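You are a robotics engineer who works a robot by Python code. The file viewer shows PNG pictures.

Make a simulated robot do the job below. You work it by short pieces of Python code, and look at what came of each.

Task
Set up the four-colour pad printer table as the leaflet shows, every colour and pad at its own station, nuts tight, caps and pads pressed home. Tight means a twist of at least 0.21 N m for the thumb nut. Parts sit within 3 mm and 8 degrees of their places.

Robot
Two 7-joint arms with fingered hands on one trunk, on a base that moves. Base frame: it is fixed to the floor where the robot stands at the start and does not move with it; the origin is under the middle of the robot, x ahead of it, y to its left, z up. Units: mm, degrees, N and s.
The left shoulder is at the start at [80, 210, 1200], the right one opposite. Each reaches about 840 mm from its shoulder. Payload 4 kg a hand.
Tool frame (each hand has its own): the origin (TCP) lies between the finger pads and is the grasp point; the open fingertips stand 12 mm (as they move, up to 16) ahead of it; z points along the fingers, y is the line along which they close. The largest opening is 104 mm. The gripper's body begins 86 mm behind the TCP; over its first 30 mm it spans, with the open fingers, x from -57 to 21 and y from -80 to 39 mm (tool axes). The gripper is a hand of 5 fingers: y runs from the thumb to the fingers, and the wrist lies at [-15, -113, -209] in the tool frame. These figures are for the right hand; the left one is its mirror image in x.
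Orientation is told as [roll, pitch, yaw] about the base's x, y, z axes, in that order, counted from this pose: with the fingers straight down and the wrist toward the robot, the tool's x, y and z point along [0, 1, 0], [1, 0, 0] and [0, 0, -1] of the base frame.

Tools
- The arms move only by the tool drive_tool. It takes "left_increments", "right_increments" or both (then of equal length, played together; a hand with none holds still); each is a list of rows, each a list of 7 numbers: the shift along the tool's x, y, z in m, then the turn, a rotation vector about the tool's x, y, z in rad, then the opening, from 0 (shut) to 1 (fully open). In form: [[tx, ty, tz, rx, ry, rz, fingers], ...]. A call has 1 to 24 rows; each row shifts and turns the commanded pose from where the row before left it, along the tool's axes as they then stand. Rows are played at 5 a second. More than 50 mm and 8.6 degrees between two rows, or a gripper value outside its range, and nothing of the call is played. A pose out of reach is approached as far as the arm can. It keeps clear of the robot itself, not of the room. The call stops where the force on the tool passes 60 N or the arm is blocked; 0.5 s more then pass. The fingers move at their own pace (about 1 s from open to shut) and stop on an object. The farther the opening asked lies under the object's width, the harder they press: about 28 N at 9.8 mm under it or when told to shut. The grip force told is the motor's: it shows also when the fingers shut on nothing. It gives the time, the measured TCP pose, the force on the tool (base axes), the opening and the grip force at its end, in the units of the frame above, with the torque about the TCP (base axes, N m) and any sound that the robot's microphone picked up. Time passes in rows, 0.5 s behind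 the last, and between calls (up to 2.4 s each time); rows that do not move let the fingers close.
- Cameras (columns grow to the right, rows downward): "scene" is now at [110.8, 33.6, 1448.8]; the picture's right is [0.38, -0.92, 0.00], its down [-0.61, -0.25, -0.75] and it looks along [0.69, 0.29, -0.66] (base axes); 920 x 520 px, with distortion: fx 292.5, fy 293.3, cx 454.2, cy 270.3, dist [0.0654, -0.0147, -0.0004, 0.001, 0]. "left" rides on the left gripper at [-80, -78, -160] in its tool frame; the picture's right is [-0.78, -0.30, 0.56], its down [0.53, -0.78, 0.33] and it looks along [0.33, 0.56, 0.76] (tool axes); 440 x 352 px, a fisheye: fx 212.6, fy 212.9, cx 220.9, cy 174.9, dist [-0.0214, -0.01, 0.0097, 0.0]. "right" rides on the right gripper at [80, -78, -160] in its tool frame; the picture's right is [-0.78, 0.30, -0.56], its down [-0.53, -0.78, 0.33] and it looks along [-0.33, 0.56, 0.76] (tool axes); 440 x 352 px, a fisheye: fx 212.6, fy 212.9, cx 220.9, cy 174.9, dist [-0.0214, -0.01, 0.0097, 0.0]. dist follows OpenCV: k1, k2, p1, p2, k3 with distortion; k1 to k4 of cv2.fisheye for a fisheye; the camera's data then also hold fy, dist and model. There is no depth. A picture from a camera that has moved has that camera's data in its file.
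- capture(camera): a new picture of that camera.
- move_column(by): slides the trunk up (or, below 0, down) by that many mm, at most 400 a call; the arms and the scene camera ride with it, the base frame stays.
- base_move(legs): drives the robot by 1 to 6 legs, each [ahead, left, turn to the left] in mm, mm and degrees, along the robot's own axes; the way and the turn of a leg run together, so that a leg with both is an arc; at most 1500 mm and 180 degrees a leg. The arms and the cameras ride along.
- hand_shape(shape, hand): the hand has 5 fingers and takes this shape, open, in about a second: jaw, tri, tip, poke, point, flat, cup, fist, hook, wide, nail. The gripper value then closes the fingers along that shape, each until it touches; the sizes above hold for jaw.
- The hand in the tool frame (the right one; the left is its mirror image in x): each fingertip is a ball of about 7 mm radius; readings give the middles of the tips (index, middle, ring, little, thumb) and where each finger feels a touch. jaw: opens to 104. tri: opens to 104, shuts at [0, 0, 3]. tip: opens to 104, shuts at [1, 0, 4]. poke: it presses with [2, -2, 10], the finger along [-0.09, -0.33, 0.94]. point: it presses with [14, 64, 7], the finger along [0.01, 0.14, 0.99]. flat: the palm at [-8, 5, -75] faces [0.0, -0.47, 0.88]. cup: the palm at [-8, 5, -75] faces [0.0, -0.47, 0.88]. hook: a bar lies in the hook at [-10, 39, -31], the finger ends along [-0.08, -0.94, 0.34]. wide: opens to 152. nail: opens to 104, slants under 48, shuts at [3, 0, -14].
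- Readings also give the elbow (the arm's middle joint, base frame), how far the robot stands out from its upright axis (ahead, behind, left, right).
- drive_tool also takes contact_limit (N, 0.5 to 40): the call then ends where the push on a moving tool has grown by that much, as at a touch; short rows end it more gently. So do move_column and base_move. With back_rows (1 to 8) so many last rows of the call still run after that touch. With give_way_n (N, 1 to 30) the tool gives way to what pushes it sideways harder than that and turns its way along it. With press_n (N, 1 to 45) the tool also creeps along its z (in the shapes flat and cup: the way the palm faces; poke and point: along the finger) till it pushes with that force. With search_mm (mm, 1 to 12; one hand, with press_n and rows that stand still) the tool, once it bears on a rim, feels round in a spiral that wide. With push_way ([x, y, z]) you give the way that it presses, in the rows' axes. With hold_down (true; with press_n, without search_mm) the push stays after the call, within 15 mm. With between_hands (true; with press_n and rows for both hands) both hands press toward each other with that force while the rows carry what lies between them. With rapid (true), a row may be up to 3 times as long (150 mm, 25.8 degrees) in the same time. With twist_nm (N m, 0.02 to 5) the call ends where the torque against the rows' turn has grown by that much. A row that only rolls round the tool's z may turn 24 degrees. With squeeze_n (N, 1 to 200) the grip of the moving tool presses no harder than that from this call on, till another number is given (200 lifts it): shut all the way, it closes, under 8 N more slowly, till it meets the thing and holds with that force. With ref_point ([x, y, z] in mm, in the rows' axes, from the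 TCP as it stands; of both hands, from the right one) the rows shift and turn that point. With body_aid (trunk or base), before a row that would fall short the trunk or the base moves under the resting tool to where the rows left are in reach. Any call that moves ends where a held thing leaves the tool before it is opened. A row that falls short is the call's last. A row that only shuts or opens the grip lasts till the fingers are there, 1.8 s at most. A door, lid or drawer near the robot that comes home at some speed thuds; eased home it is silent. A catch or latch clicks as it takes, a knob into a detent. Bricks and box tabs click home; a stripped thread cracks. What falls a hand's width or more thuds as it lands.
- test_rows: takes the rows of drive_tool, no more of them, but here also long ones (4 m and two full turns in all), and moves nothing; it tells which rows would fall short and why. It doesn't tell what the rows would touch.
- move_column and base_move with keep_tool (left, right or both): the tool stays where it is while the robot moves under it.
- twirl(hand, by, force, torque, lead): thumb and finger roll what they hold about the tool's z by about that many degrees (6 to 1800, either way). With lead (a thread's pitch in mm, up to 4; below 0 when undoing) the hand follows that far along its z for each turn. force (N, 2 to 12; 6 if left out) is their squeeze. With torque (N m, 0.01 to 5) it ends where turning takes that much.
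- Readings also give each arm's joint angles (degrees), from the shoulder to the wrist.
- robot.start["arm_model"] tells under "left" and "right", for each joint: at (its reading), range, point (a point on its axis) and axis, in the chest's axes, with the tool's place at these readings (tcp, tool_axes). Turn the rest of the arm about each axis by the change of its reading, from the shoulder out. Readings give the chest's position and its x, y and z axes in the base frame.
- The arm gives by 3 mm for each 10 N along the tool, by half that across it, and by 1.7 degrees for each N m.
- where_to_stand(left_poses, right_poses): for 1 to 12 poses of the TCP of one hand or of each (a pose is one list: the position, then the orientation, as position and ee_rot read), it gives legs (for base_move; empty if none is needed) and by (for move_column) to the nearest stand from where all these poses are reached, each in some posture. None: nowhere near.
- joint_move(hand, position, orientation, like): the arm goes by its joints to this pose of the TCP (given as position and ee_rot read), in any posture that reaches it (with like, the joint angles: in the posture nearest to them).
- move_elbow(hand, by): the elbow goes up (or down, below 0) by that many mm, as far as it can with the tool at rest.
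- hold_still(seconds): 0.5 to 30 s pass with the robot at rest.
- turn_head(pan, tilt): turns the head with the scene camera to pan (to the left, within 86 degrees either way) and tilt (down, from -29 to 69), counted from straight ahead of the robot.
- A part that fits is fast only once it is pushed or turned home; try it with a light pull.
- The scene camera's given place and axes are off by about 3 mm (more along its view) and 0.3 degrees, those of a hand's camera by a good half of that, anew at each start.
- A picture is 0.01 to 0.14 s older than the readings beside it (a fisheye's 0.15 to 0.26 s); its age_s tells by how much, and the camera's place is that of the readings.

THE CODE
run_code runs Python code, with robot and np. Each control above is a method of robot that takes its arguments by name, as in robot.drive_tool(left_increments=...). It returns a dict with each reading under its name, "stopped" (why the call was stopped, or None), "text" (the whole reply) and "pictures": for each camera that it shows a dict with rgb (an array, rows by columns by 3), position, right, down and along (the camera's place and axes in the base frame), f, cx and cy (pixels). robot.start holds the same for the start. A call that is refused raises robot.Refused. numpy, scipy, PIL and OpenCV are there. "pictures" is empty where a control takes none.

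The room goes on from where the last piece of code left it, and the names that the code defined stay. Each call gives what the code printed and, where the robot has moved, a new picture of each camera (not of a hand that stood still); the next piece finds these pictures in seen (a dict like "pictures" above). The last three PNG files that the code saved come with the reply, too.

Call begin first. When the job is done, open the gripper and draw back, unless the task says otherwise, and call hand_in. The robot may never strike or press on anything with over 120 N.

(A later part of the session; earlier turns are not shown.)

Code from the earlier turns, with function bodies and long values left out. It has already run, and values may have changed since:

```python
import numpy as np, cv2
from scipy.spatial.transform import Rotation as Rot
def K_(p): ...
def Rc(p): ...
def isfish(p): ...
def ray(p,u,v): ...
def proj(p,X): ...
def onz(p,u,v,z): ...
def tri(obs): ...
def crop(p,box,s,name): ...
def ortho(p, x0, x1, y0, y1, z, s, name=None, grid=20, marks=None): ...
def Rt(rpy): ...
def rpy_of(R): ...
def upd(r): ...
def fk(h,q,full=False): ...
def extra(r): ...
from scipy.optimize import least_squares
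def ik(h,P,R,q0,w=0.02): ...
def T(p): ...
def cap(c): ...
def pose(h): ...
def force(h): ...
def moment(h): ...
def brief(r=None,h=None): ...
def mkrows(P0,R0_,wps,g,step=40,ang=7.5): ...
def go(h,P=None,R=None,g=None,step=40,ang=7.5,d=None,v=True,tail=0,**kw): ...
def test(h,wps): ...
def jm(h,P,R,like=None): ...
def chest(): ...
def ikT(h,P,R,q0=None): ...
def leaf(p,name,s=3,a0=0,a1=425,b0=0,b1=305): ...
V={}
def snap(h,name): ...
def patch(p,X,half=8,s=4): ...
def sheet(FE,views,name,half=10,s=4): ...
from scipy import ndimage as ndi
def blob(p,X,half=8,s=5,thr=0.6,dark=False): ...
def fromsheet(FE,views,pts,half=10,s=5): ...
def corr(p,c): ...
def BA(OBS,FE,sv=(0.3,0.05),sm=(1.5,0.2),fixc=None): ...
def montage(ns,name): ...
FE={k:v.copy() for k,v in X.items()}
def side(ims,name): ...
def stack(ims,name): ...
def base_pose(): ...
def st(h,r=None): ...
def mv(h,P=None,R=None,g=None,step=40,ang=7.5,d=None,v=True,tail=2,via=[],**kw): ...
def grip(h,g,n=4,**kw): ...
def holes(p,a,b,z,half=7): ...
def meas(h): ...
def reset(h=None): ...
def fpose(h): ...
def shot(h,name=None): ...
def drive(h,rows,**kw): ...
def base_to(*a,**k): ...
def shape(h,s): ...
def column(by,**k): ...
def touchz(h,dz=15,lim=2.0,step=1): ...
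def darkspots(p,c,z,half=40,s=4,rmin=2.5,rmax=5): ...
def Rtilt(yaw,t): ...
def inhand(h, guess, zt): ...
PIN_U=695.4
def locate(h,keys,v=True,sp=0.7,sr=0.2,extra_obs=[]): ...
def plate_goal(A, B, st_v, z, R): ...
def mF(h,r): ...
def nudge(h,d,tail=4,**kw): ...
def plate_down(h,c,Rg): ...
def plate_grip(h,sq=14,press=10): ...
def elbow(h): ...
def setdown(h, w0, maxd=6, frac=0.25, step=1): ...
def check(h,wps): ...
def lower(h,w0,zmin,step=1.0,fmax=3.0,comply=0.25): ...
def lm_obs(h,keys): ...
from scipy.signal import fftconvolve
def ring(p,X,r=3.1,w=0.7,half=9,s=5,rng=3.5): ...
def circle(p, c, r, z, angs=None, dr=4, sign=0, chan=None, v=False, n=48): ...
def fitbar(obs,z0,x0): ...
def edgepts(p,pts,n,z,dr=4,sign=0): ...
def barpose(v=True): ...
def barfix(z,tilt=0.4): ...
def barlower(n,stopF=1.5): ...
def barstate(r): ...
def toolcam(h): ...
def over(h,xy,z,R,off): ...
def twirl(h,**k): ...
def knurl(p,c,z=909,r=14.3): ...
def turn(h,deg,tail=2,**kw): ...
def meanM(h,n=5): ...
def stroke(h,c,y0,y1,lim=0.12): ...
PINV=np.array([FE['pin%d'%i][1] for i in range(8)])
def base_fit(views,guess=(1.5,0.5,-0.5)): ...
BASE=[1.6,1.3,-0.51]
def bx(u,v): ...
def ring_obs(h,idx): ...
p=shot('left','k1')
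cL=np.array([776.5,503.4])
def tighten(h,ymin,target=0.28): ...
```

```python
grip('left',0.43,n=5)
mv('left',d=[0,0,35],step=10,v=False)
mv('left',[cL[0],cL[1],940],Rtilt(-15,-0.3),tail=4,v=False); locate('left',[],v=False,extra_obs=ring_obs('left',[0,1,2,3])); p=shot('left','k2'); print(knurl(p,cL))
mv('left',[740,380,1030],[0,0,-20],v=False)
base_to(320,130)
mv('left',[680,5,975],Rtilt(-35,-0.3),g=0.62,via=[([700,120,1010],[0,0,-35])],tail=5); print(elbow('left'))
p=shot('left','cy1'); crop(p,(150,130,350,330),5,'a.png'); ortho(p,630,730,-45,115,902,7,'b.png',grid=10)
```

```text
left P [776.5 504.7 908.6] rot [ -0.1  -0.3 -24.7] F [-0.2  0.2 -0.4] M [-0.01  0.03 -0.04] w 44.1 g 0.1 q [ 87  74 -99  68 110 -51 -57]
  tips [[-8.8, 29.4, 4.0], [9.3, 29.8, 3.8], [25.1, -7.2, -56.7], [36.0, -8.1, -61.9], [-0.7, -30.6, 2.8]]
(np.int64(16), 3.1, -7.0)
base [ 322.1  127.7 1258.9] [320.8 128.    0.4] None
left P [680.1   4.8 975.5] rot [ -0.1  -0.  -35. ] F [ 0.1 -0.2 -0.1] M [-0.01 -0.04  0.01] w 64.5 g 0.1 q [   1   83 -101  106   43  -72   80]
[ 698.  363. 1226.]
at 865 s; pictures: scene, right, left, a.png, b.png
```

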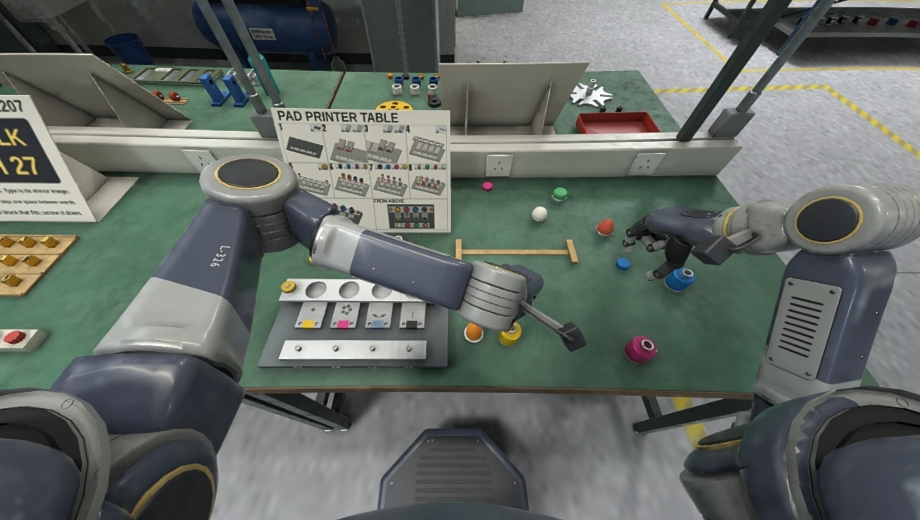

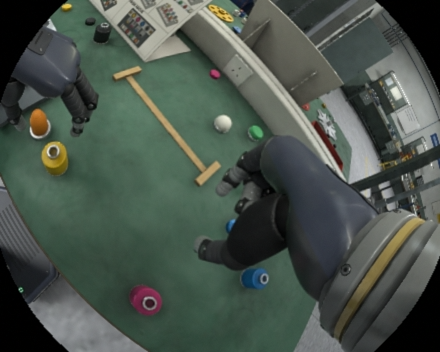

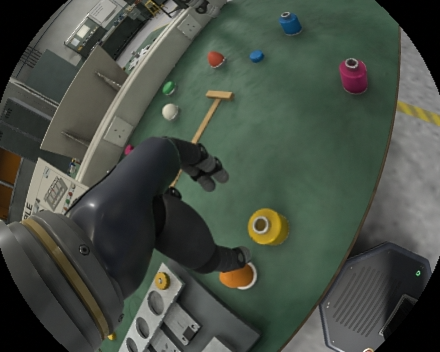

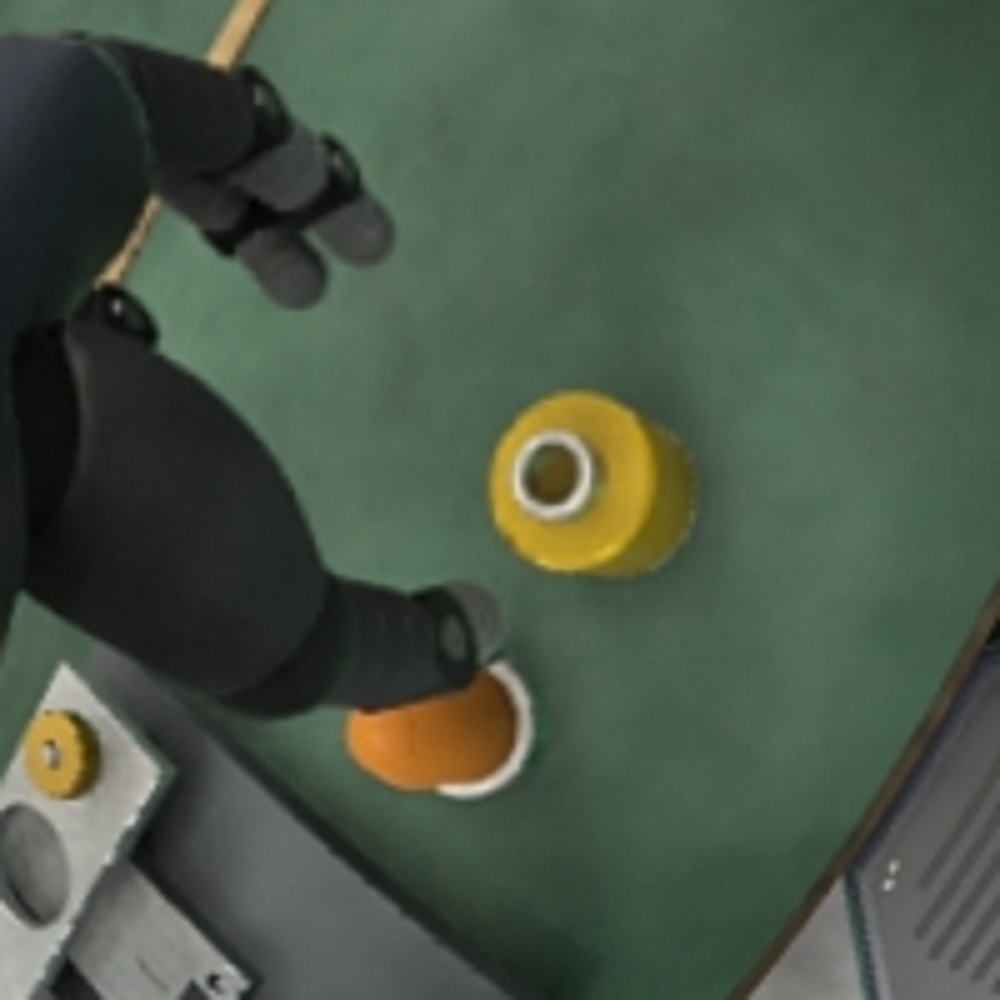

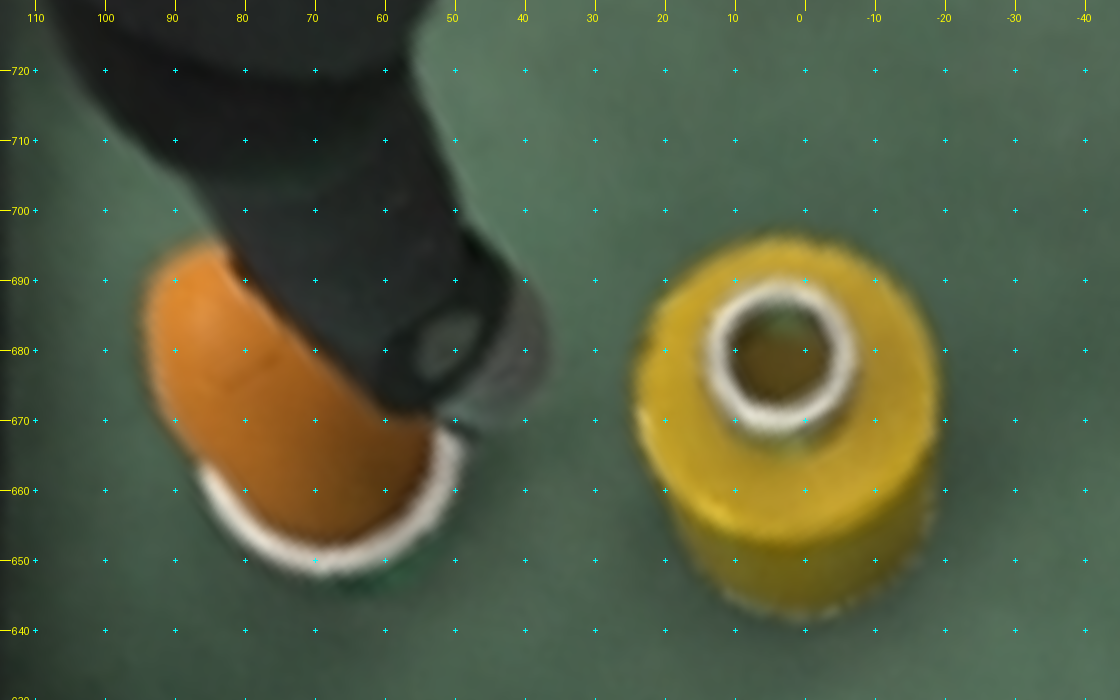

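```python
def bring(p,X,r=9.2,w=1.0,half=20,s=4,rng=8):
    a=patch(p,X,half,s).astype(float).min(2)
    k=int((r+3.5)*s); yy,xx=np.mgrid[-k:k+1,-k:k+1]/s; rr=np.hypot(yy,xx)
    t=np.exp(-((rr-r)/w)**2/2); m=(rr<r+3.5)&(rr>r-3.5); t=(t-t[m].mean())*m
    c=fftconvolve(a-a.mean(),t,mode='same'); n=a.shape[0]; Y,Xx=np.mgrid[:n,:n]
    c[np.hypot(Y-n/2,Xx-n/2)>rng*s]=-1e9
    i,j=np.unravel_index(np.argmax(c),c.shape)
    di=0.5*(c[i-1,j]-c[i+1,j])/(c[i-1,j]-2*c[i,j]+c[i+1,j]); dj=0.5*(c[i,j-1]-c[i,j+1])/(c[i,j-1]-2*c[i,j]+c[i,j+1])
    return np.array([X[0]+half-(i+di+.5)/s,X[1]+half-(j+dj+.5)/s,X[2]])
o=[]
for n in ['cy1','d2','r1','r5','r6','y2','m1']:
    X=bring(V[n],np.array([679.5,4,902.])); print(n,X.round(1)); o.append((V[n],*proj(V[n],X)[0]))
X,res=tri(o); print(X,res); ZN=X[2]
```

```text
cy1 [679.3   3.6 902. ]
d2 [678.    2.7 902. ]
r1 [676.4   1.5 902. ]
r5 [677.7   2.9 902. ]
r6 [678.6   4.4 902. ]
y2 [678.   4. 902.]
m1 [680.2   4.  902. ]
[678.13   3.3  903.44] [0.5, 0.7, 2.1, 0.3, 1.1, 0.4, 1.2]
at 865 s; pictures: none, as the robot has not moved
```

```python
def cup_pick(h,c,yaw,sq=10):
    Rc_=Rtilt(yaw,-0.3)
    r=mv(h,[c[0],c[1],930],Rc_,g=0.62,step=20,tail=4,v=False)
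    X=bring(shot(h),np.array([c[0],c[1],903.5])); print('neck',X.round(1))
    r=mv(h,[X[0],X[1],885],Rc_,step=7,contact_limit=3,tail=3)
    if r['stopped']: return False
    q,F=toolcam(h); P,R=fpose(h); N=F@bring(q,np.array([0,0,903.5-P[2]])); print('neck in tool',N.round(1))
    if np.hypot(N[0],N[1])>1: nudge(h,R@np.array([N[0],N[1],0]),tail=1)
    grip(h,0.2,n=4,squeeze_n=sq)
    r=mv(h,d=[0,0,15],step=3,tail=3)
    return cup_inhand(h,P[2]-903.5)
def cup_inhand(h,zt):
    q,F=toolcam(h); N=F@bring(q,np.array([0,0,-zt])); print('neck in tool',N.round(2)); return N
N=cup_pick('left',(678.5,3.5),-35)
q,F=toolcam('left'); ortho(q,-50,40,-45,45,-N[2],8,'a.png',grid=10)
```

```text
neck [678.3   2.  903.5]
left P [678.9   2.4 884.3] rot [ -0.   -0.4 -35. ] F [-0.2  0.1 -0.6] M [ 0.    0.03 -0.03] w 64.5 g 0.1 q [  -1   72 -112   98   29  -64   86]
neck in tool [ -0.1   0.1 -19.2]
left P [679.2   2.6 884. ] rot [ -0.1  -0.4 -35. ] F [-0.1  0.1  0.1] M [ 0.02  0.   -0.02] w 37.0 g 10.4 q [  -1   72 -112   98   29  -64   86]
  | left_touch: [[-7.5, 20.3, 4.0], [5.9, 21.3, 4.0], -, -, [-0.9, -22.1, 2.8]]
  tips [[-9.0, 24.8, 4.0], [8.2, 25.4, 4.9], [24.2, -6.1, -64.6], [35.7, -7.2, -69.3], [0.2, -28.1, 2.9]]
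left P [679.    2.4 898.7] rot [ -0.   -0.5 -35.1] F [-0.2  0.2 -1.3] M [ 0.01 -0.   -0.02] w 37.0 g 9.9 q [   0   74 -110  100   31  -66   85]
  | left_touch: [[-7.9, 20.3, 4.3], [6.0, 21.8, 4.3], -, -, [0.3, -23.4, 3.4]]
neck in tool [ -1.22   0.29 -19.17]
at 872 s; pictures: scene, left, a.png
```

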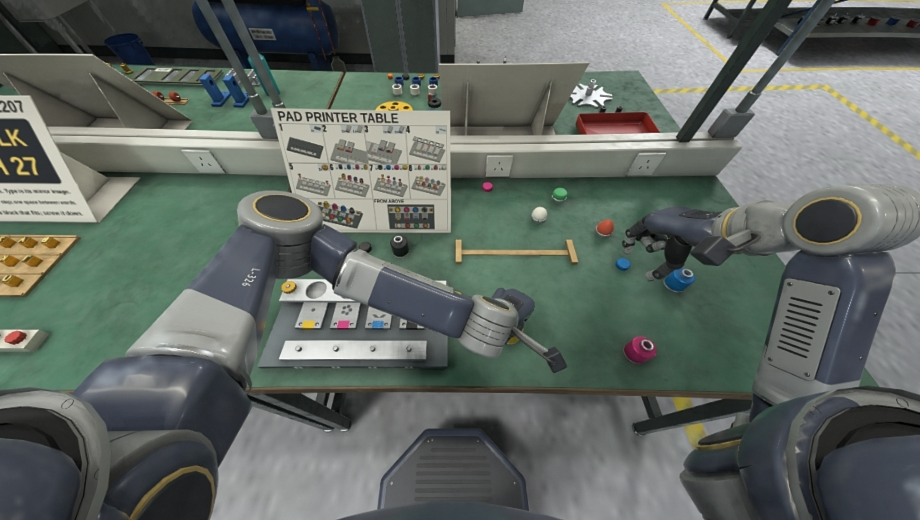

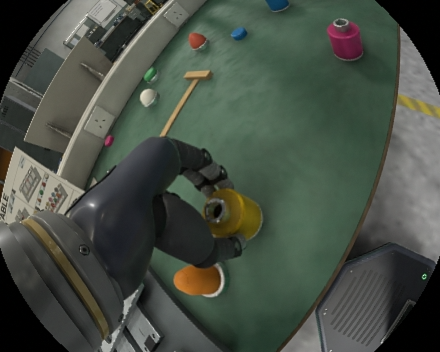

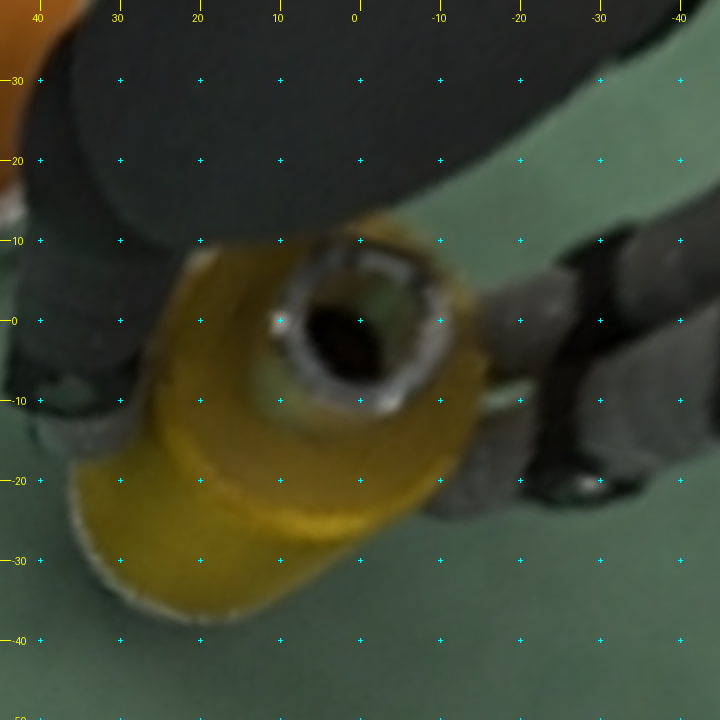

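```python
def rimfit(h,zt,r0=22.3,arc=55,guess=(0,0),name=None):
    q,F=toolcam(h); c=q['position']; a0=np.degrees(np.arctan2(c[1],c[0])); cen=np.array(guess,float)*[1,-1]
    img=q['rgb'].astype(np.float32); A=np.radians(a0+np.linspace(-arc,arc,23)); rs=np.arange(r0-3,r0+3.01,.1); pts=[]
    for a in A:
        X=np.c_[cen[0]+rs*np.cos(a),cen[1]+rs*np.sin(a),np.full(len(rs),-zt)]; uv=proj(q,X)
        val=np.stack([ndi.map_coordinates(img[...,k],[uv[:,1],uv[:,0]],order=1) for k in range(3)],1)
        g=np.linalg.norm(ndi.gaussian_filter1d(val,5,axis=0,order=1,mode='nearest'),axis=1); pts.append(X[np.argmax(g),:2])
    pts=np.array(pts); s=least_squares(lambda x:np.hypot(*(pts-x).T)-r0,cen,loss='cauchy',f_scale=.3)
    if name: ortho(q,-40,40,-40,40,-zt,8,name,grid=10,marks=[(*s.x,r0),*[tuple(w) for w in pts[::2]]])
    out=np.array([s.x[0],-s.x[1],zt]); print('rim in tool',out.round(2),'mad %.2f'%np.median(abs(s.fun))); return out
HOLE=[bx(773.3,v) for v in (446.6,370.6,294.6,218.5)]; print(np.array(HOLE))
Rc1=Rtilt(-10,-0.3)
r=mv('left',[HOLE[0][0]+45,HOLE[0][1],945],Rc1,via=[([685,0,965],Rtilt(-35,-.3)),([800,300,968],Rc1),([820,440,965],Rc1)],step=25,tail=5)
locate('left',[],extra_obs=ring_obs('left',[0,1,2,3]))
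p=shot('left')
for k in (0,1,2): circle(p,HOLE[k],23.2,893.5,v=True,dr=3)
N=cup_inhand('left',N[2]); rim=rimfit('left',N[2]+53.5,name='a.png')
ortho(p,730,830,330,530,893.5,6,'b.png',grid=10,marks=[(*h_,23.2) for h_ in HOLE])
```

```text
[[775.91 447.2 ]
 [775.24 371.21]
 [774.56 295.21]
 [773.88 219.11]]
left P [819.9 447.8 944.7] rot [ -0.2  -0.2 -10.1] F [-0.1 -0.1 -1.4] M [-0.01  0.01 -0.01] w 37.5 g 10.3 q [  69   96 -118  100   68  -27   36]
  | left_touch: [[-7.0, 21.2, 3.5], [5.2, 20.7, 4.7], -, -, [0.6, -22.0, 3.2]]
locate [-0.05  0.23 -0.63  0.03 -0.08 -0.  ] res [ 0.3  0.1 -0.1 -0.1 -0.1 -0.1 -0.   0.1]
circle [776.42 446.62] r 23.55 mad 0.22
circle [775.17 371.07] r 23.76 mad 0.11
circle [774.38 295.2 ] r 23.48 mad 0.11
neck in tool [ -0.74   1.02 -19.17]
rim in tool [ 0.91  1.4  34.33] mad 0.22
at 879 s; pictures: scene, left, a.png, b.png
```

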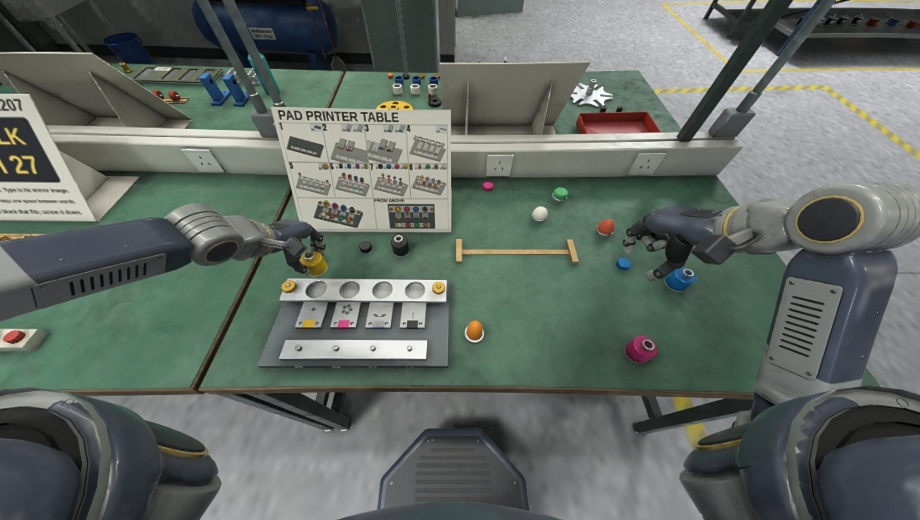

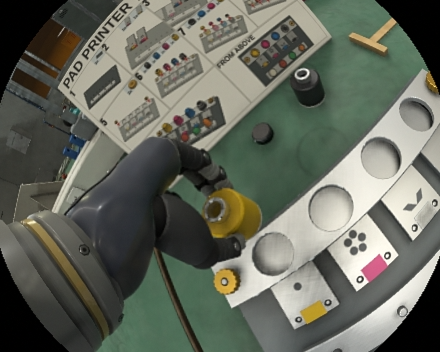

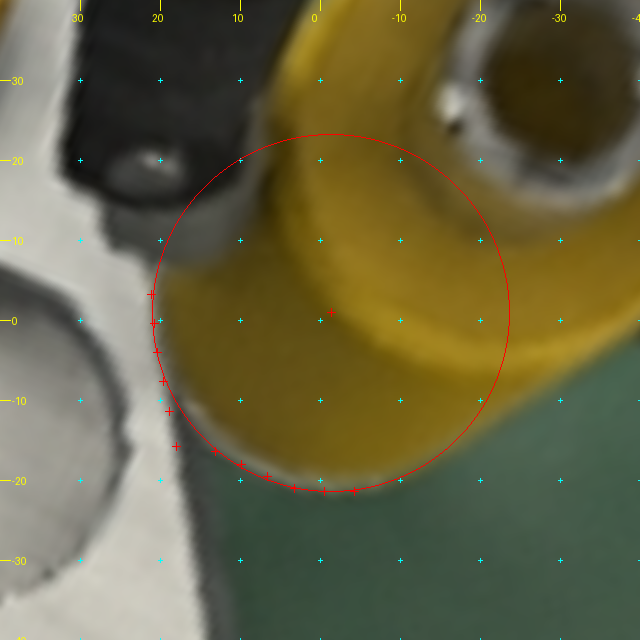

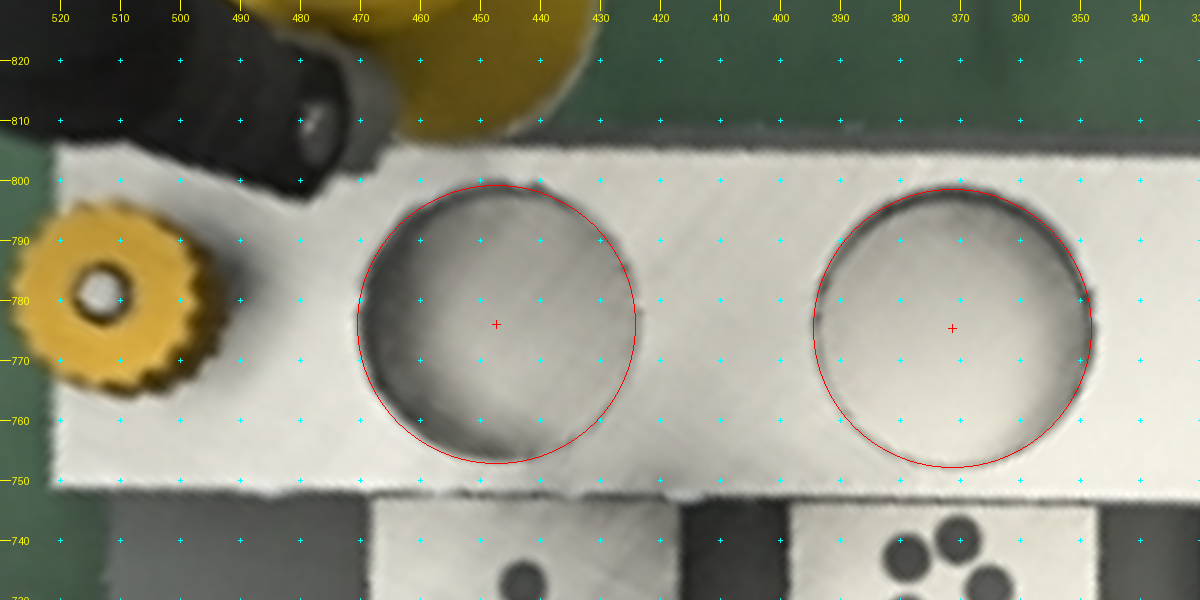

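```python
HOLE[0]=np.array([776.3,446.9])
def insert(h,xy,R,off,z_touch,z_end,rings,w0,fmax=2.5):
    mv(h,over(h,xy,z_touch+6,R,off),R,step=8,tail=4,v=False)
    locate(h,[],v=False,extra_obs=ring_obs(h,rings))
    mv(h,over(h,xy,z_touch+2,R,off),R,step=2,tail=3,v=False)
    locate(h,[],v=False,extra_obs=ring_obs(h,rings)); P,Rr=fpose(h); e=xy-(P+Rr@off)[:2]; print('err',e.round(2),P.round(1))
    nudge(h,[e[0]*.7,e[1]*.7,0],tail=0)
    while True:
        z=fpose(h)[0][2]; stp=1 if (z>z_touch-4 or z<z_end+3) else 2
        r=nudge(h,[0,0,-stp],tail=2); F=mF(h,r); print(fpose(h)[0].round(1),F.round(1))
        if F[2]>-w0+fmax or r['stopped'] or z<z_end-2: break
        if np.hypot(F[0],F[1])>1: nudge(h,[.15*F[0],.15*F[1],0],tail=0)
insert('left',HOLE[0],Rc1,np.array([0.2,0.9,34.3]),927.8,910.3,[0,1,2,3],1.3)
```

```text
err [-0.11 -0.73] [775.2 447.5 929.4]
[775.1 446.8 928.7] [ 0.5 -0.1 -1.6]
[775.1 446.8 927.9] [-0.2  0.4 -1. ]
[775.2 446.7 927. ] [-0.1  0.4 -1.1]
[775.2 446.8 926.1] [ 0.4  0.3 -1. ]
[775.2 447.  925.1] [-0.1  0.1 -1.5]
[775.2 447.  924. ] [-0.   0.2 -1.2]
[775.2 447.  923.2] [-0.1  0.1 -1.7]
[775.3 447.  921.1] [ 0. -0. -2.]
[775.4 447.  918.8] [-0.   0.  -1.2]
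[775.5 447.1 916.8] [ 0.3  0.2 -1. ]
[775.6 446.9 914.8] [-0.3  0.2 -1.1]
[775.6 446.8 912.9] [ 0.3  0.2 -1.5]
[775.7 446.6 912. ] [-0.   0.4 -1.1]
[775.6 446.3 911. ] [ 0.   0.6 -0.7]
[775.7 446.2 910.2] [0.  1.2 0.3]
[775.9 446.4 909.6] [0.2 0.6 0.6]
[775.9 446.2 909. ] [0.4 0.  3.1]
at 895 s; pictures: scene, left
```

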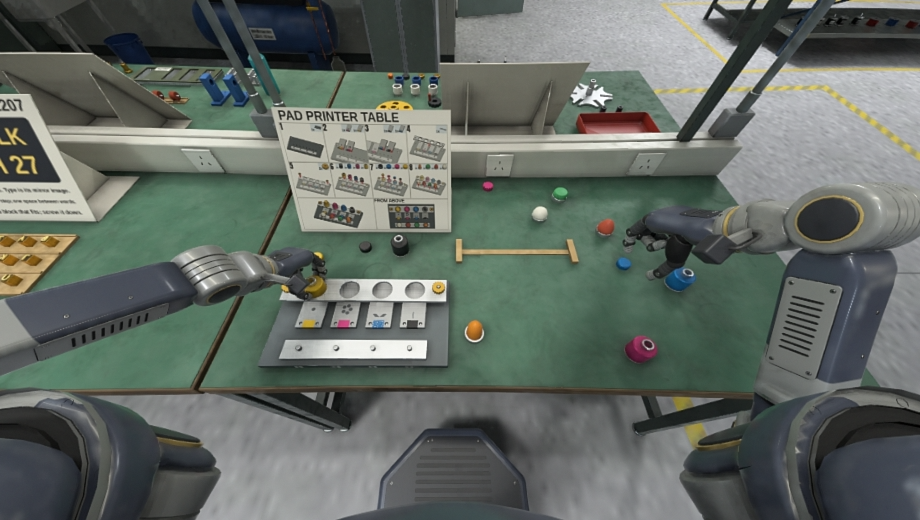

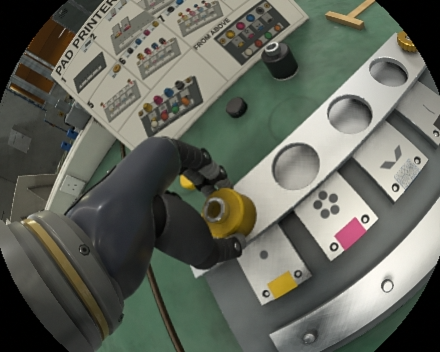

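```python
nudge('left',[0,0,0.8],tail=0)
grip('left',0.58,n=4)
mv('left',d=[0,0,60],step=12,v=False)
mv('left',[920,280,965],Rtilt(-25,-0.3),g=0.62,tail=5)
p=shot('left','cb1'); ortho(p,860,1000,220,540,903.5,4,'b.png',grid=10); X=bring(p,np.array([925,278,903.5]),half=26,rng=13); print(X)
```

```text
left P [776.  446.  909.8] rot [  0.4  -0.6 -10.2] F [0.  0.2 0.5] M [ 0.03 -0.01 -0.02] w 59.1 g 0.1 q [  77   89 -121  106   50  -28   43]
  tips [[-8.7, 36.5, 4.3], [8.0, 36.8, 4.1], [24.8, -9.0, -55.5], [37.3, -7.8, -61.4], [0.0, -38.5, 2.3]]
left P [920.1 281.5 963.6] rot [ -0.3   0.1 -24.5] F [ 0.1 -0.3  0.2] M [-0.01  0.04  0.02] w 62.6 g 0.0 q [  38   94 -112   81   81  -34   27]
[924.26 272.44 903.5 ]
at 902 s; pictures: scene, left, b.png
```

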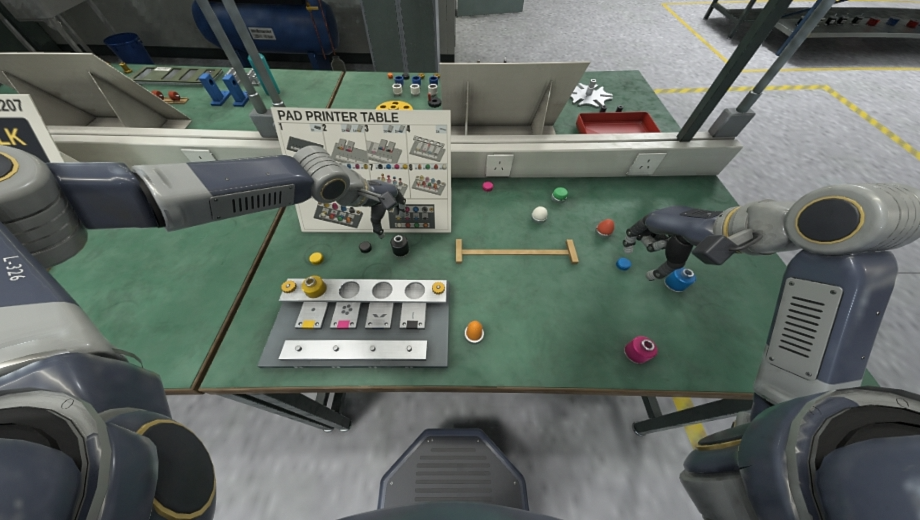

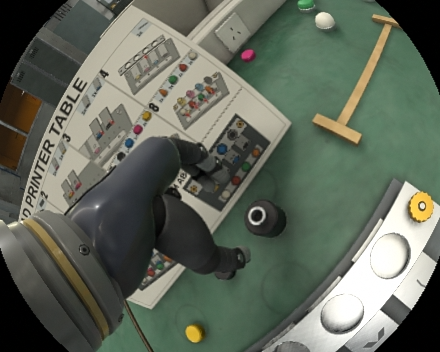

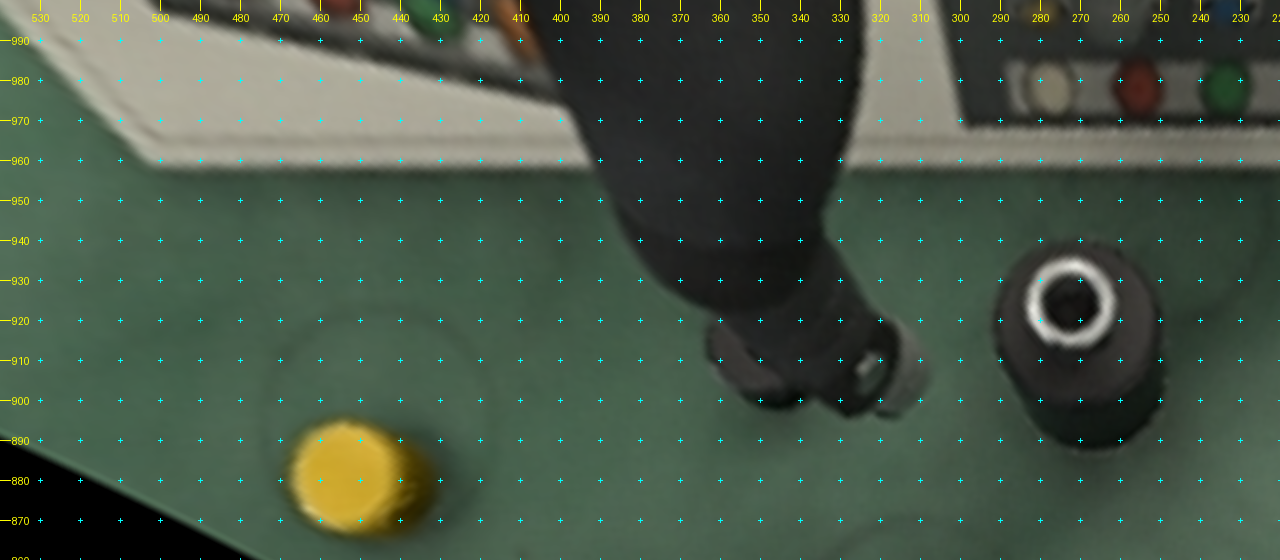

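```python
N=cup_pick('left',X,-25)
if N is not False:
    Rc1=Rtilt(-15,-0.3)
    r=mv('left',[HOLE[3][0]+45,HOLE[3][1],945],Rc1,via=[([905,268,950],Rtilt(-25,-.3))],step=20,tail=5)
    locate('left',[],extra_obs=ring_obs('left',[4,5,6,7]))
    p=shot('left'); c,_=circle(p,HOLE[3],23.2,893.5,v=True,dr=3)
    N=cup_inhand('left',N[2]); rim=rimfit('left',N[2]+53.5,r0=21.8,name='a.png')
```

```text
neck [923.7 272.  903.5]
left P [923.7 271.7 884.7] rot [  0.   -0.4 -25. ] F [ 0.1  0.3 -0.2] M [ 0.03 -0.01 -0.02] w 62.6 g 0.0 q [  34   84 -118   74   70  -27   32]
neck in tool [  0.8   0.1 -18.8]
left P [923.7 271.6 884.6] rot [  0.1  -0.5 -25. ] F [-0.1  0.1 -0. ] M [-0.01 -0.01 -0.01] w 37.9 g 9.6 q [  34   84 -118   74   70  -27   32]
  | left_touch: [[-5.8, 21.1, 3.7], [6.7, 21.3, 4.1], -, -, [-0.3, -21.6, 3.3]]
  tips [[-9.4, 25.0, 4.0], [8.9, 26.3, 3.2], [24.2, -7.3, -64.4], [36.0, -6.8, -69.4], [-0.6, -25.9, 3.1]]
left P [924.2 271.3 899.6] rot [  0.1  -0.5 -25. ] F [-0.  -0.3 -1.3] M [ 0.04  0.01 -0.02] w 37.3 g 9.4 q [  34   86 -116   76   72  -28   31]
  | left_touch: [[-4.9, 20.7, 3.8], [6.1, 21.0, 4.0], -, -, [0.3, -21.6, 2.5]]
neck in tool [  0.84   0.34 -18.82]
left P [817.5 219.8 945.6] rot [ -0.1  -0.1 -15.1] F [ 0.1 -0.  -1.2] M [-0.01 -0.01  0.01] w 37.3 g 9.9 q [  36   90 -113  104   45  -51   74]
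  | left_touch: [[-5.5, 21.3, 4.3], [7.4, 21.1, 3.7], -, -, [0.0, -22.6, 2.7]]
locate [ 0.37 -0.81  0.3   0.02  0.02  0.01] res [-0.1 -0.1 -0.1  0.3  0.2 -0.1  0.1 -0.1]
circle [773.71 217.56] r 23.54 mad 0.20
neck in tool [  0.68   0.42 -18.82]
rim in tool [ 2.4   2.01 34.68] mad 0.30
at 912 s; pictures: scene, left, a.png
```

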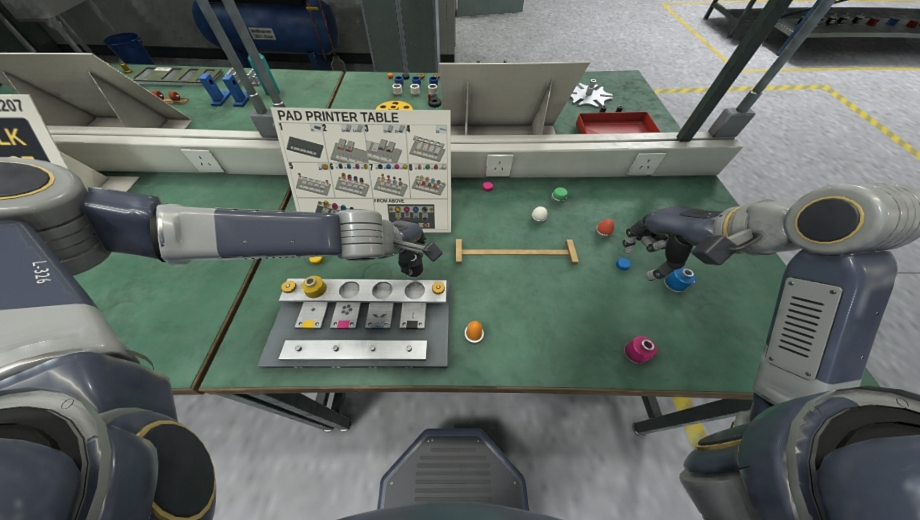

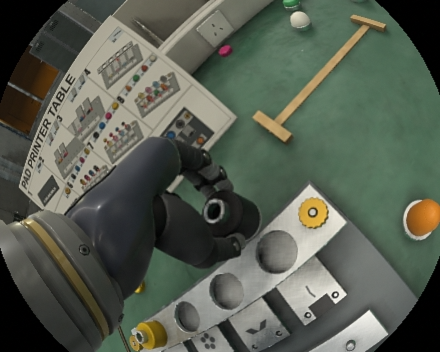

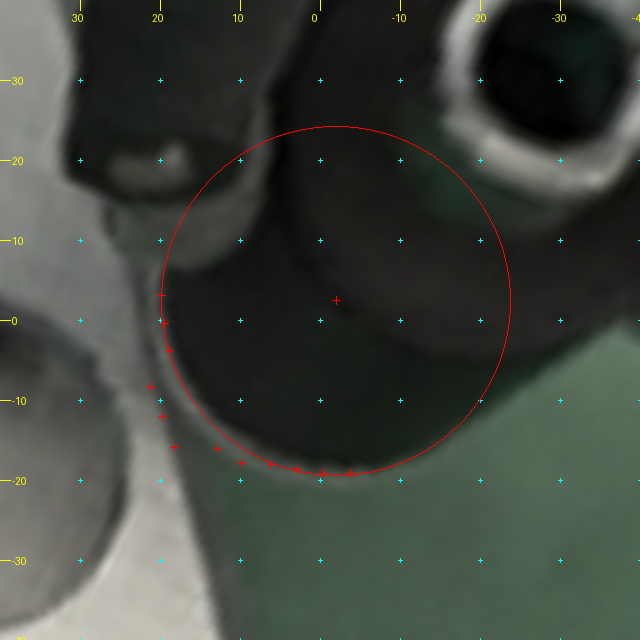

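```python
HOLE[3]=np.array([773.8,218.4])
insert('left',HOLE[3],Rc1,np.array([1.0,0.7,34.7]),928.2,910.7,[4,5,6,7],1.3)
if fpose('left')[0][2]<912:
    nudge('left',[0,0,0.8],tail=0); grip('left',0.58,n=4)
    mv('left',d=[0,0,60],step=12,v=False)
    mv('left',[700,560,1060],[0,0,-20],via=[([770,300,1020],[0,0,-15])],v=False)
    shape('right','tri')
    r=upd(robot.move_elbow(hand='right',by=100)); reset('right')
    mv('right',[650,-255,965],Rtilt(25,-0.3),g=0.62,tail=5); print(elbow('right'))
    p=shot('right'); X=bring(p,np.array([645,-255,903.5]),half=26,rng=13); print(X); ortho(p,590,700,-310,-200,903.5,6,'b.png',grid=10,marks=[(X[0],X[1],9.2)])
```

```text
err [-0.1  -0.22] [772.8 217.9 929.9]
[772.8 217.9 928.7] [ 0.1  0.2 -1.1]
[772.9 218.1 928. ] [ 0.2 -0.3 -1.2]
[773.1 218.3 927. ] [-0.  -1.  -0.2]
[773.2 218.5 926.3] [-0.4 -0.7 -0.4]
[773.3 218.4 925.2] [-0.3 -1.   1.1]
[773.4 218.2 924.3] [-0.5 -1.5  0.5]
[773.2 218.1 923.5] [-0.6 -2.1  3. ]
at 922 s; pictures: scene, left
```

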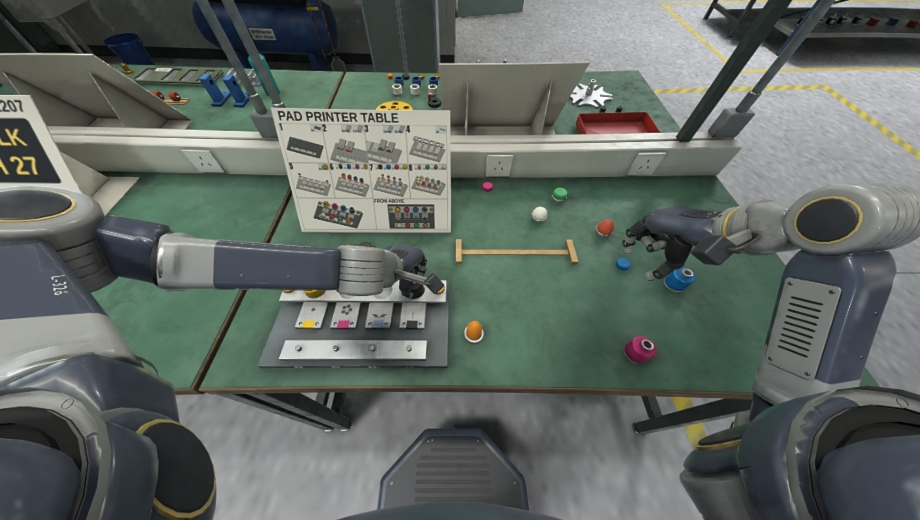

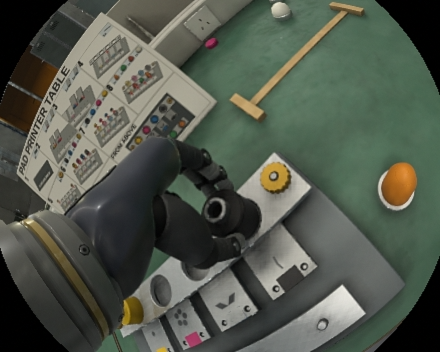

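```python
mv('left',d=[-0.2,-0.8,8],step=2,tail=3)
locate('left',[],extra_obs=ring_obs('left',[4,5,6,7]))
N2=cup_inhand('left',N[2]); rim=rimfit('left',N[2]+53.5,r0=21.8,guess=(2,2),name='a.png')
p=shot('left'); P,R=fpose('left'); ortho(p,730,820,175,265,893.5,8,'b.png',grid=10,marks=[(*HOLE[3],23.4)])
```

```text
left P [772.9 217.4 931.3] rot [  0.1  -0.3 -15.1] F [ 0.1  0.1 -1.5] M [-0.02  0.01 -0.03] w 38.0 g 9.4 q [  38   86 -115  112   35  -57   81]
  | left_touch: [[-7.0, 20.7, 4.3], [6.7, 21.6, 3.8], -, -, [-0.2, -21.9, 2.5]]
locate [-1.47 -0.57 -1.05 -0.13 -0.01  0.08] res [ 0.1 -0.1  0.   0.   0.1  0.  -0.1  0. ]
neck in tool [  0.2    0.69 -18.82]
rim in tool [-0.44  1.37 34.68] mad 0.34
at 924 s; pictures: scene, left, a.png, b.png
```

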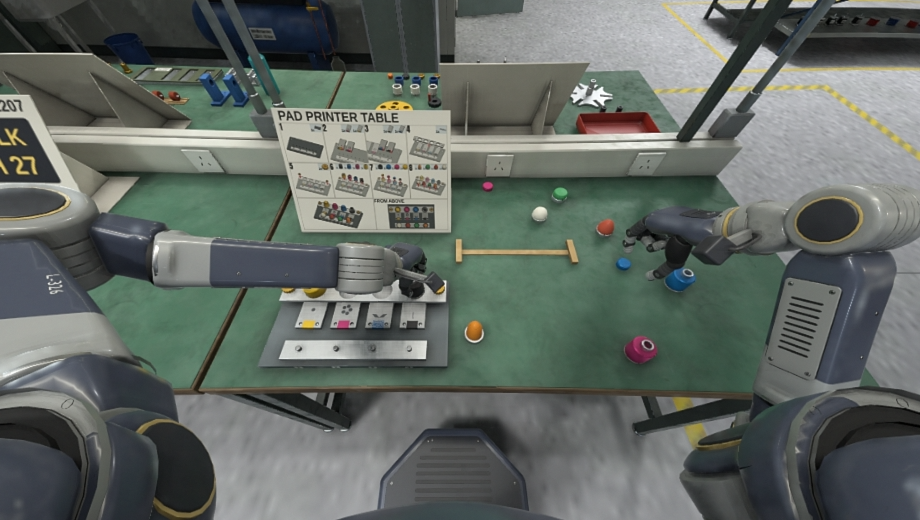

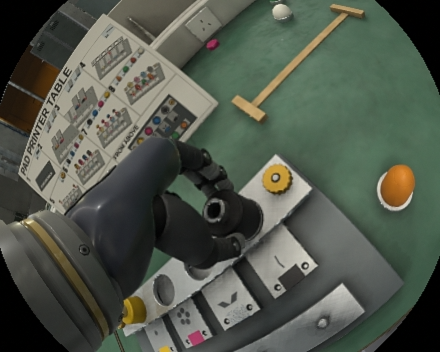

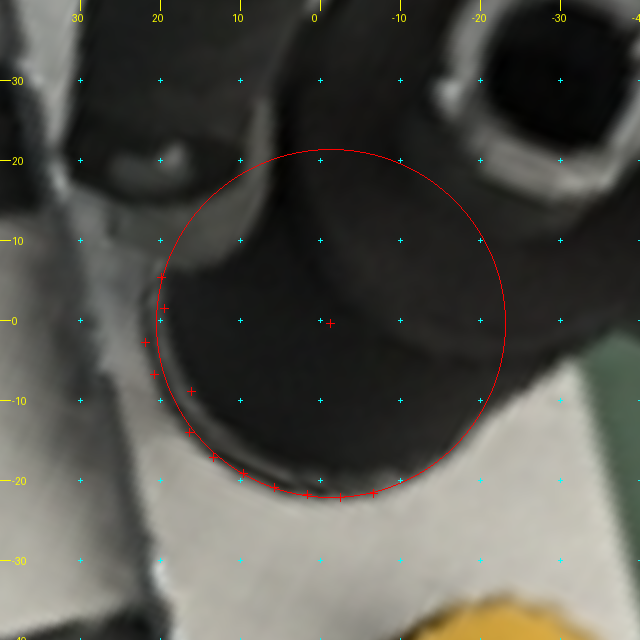

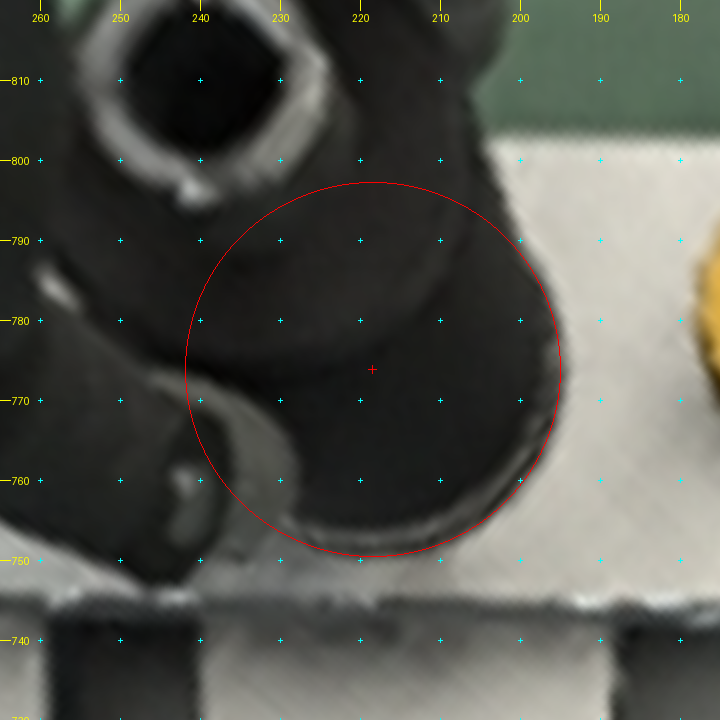

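```python
def descend(h,z_touch,z_end,w0,fmax=2.5):
    while True:
        z=fpose(h)[0][2]; stp=1 if (z>z_touch-4 or z<z_end+3) else 2
        r=nudge(h,[0,0,-stp],tail=2); F=mF(h,r); print(fpose(h)[0].round(1),F.round(1))
        if F[2]>-w0+fmax or r['stopped'] or z<z_end-2: break
        if np.hypot(F[0],F[1])>0.8: nudge(h,[.3*F[0],.3*F[1],0],tail=0)
nudge('left',[0.5,0,0],tail=1)
descend('left',928.2,910.7,1.3)
```

```text
[772.5 216.9 929.1] [-0.1  0.1 -1.1]
[772.7 217.1 927.9] [ 0.  -0.2 -1.6]
[772.9 217.  926.9] [ 0.4  0.4 -1.5]
[773.  217.2 926. ] [-0.  -0.2 -1.2]
[773.  217.2 924.9] [ 0.1  0.2 -1.3]
[773.1 217.4 923.8] [-0.  -0.  -1.9]
[773.2 217.4 922. ] [-0.2 -0.1 -1.1]
[773.2 217.3 920.2] [ 0.2 -0.1 -1.2]
[773.1 217.6 918.4] [-0.1 -0.2 -1.2]
[773.2 217.7 916.6] [-0.6 -0.1 -0.6]
[773.4 217.7 914.5] [-0.8 -0.2 -0.9]
[773.4 217.8 912.6] [ 0.3 -0.5 -1.3]
[773.5 217.7 911.7] [ 0.1  0.2 -0.2]
[773.4 217.6 910.8] [-0.6 -0.   2.3]
at 935 s; pictures: scene, left
```

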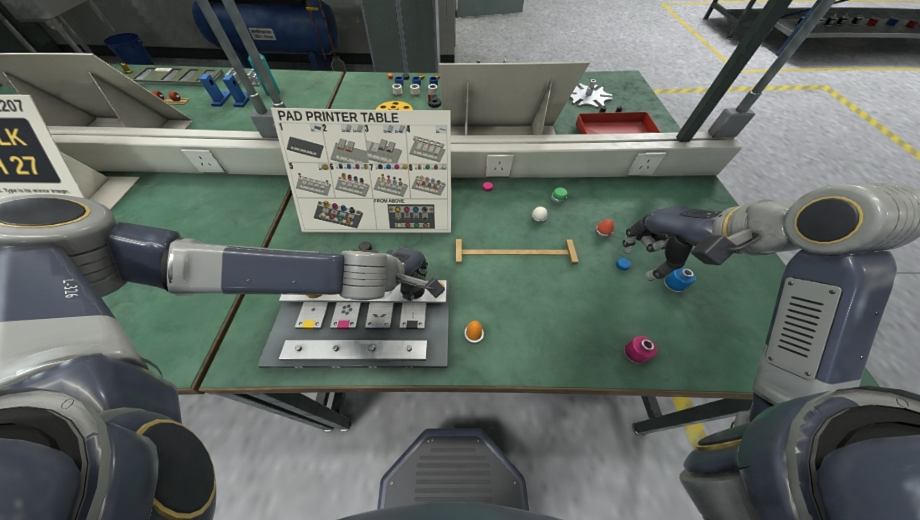

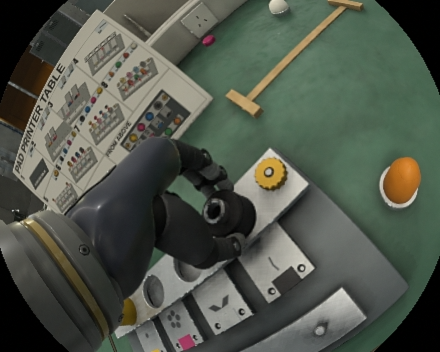

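```python
nudge('left',[0,0,0.6],tail=0); grip('left',0.58,n=4)
mv('left',d=[0,0,60],step=12,v=False)
mv('left',[700,640,1060],[0,0,-20],via=[([770,300,1020],[0,0,-15])],v=False)
shape('right','tri')
r=upd(robot.move_elbow(hand='right',by=100)); reset('right')
mv('right',[650,-255,965],Rtilt(25,-0.3),g=0.62,tail=5); print(elbow('right'))
p=shot('right'); X=bring(p,np.array([645,-255,903.5]),half=26,rng=13); print(X); ortho(p,590,700,-310,-200,903.5,6,'b.png',grid=10,marks=[(X[0],X[1],9.2)])
```

```text
left P [773.4 217.6 911.4] rot [  0.2  -0.3 -15. ] F [-0.  -0.1  0.3] M [0.05 0.02 0.02] w 59.8 g 0.0 q [  38   83 -117  110   32  -56   82]
  tips [[-8.4, 36.7, 4.4], [9.2, 36.9, 4.3], [25.3, -6.8, -56.5], [35.8, -7.9, -62.1], [-0.1, -37.7, 2.7]]
right P [ 649.4 -254.6  965.9] rot [-0.1 -0.4 25. ] F [-0.2 -0.1 -0.3] M [-0.04 -0.    0.  ] w 63.8 g 0.1 q [ 107   27  -60  114   60 -101  -45]
[ 345. -199.  986.]
[ 644.81 -264.61  903.5 ]
at 946 s; pictures: scene, right, left, b.png
```

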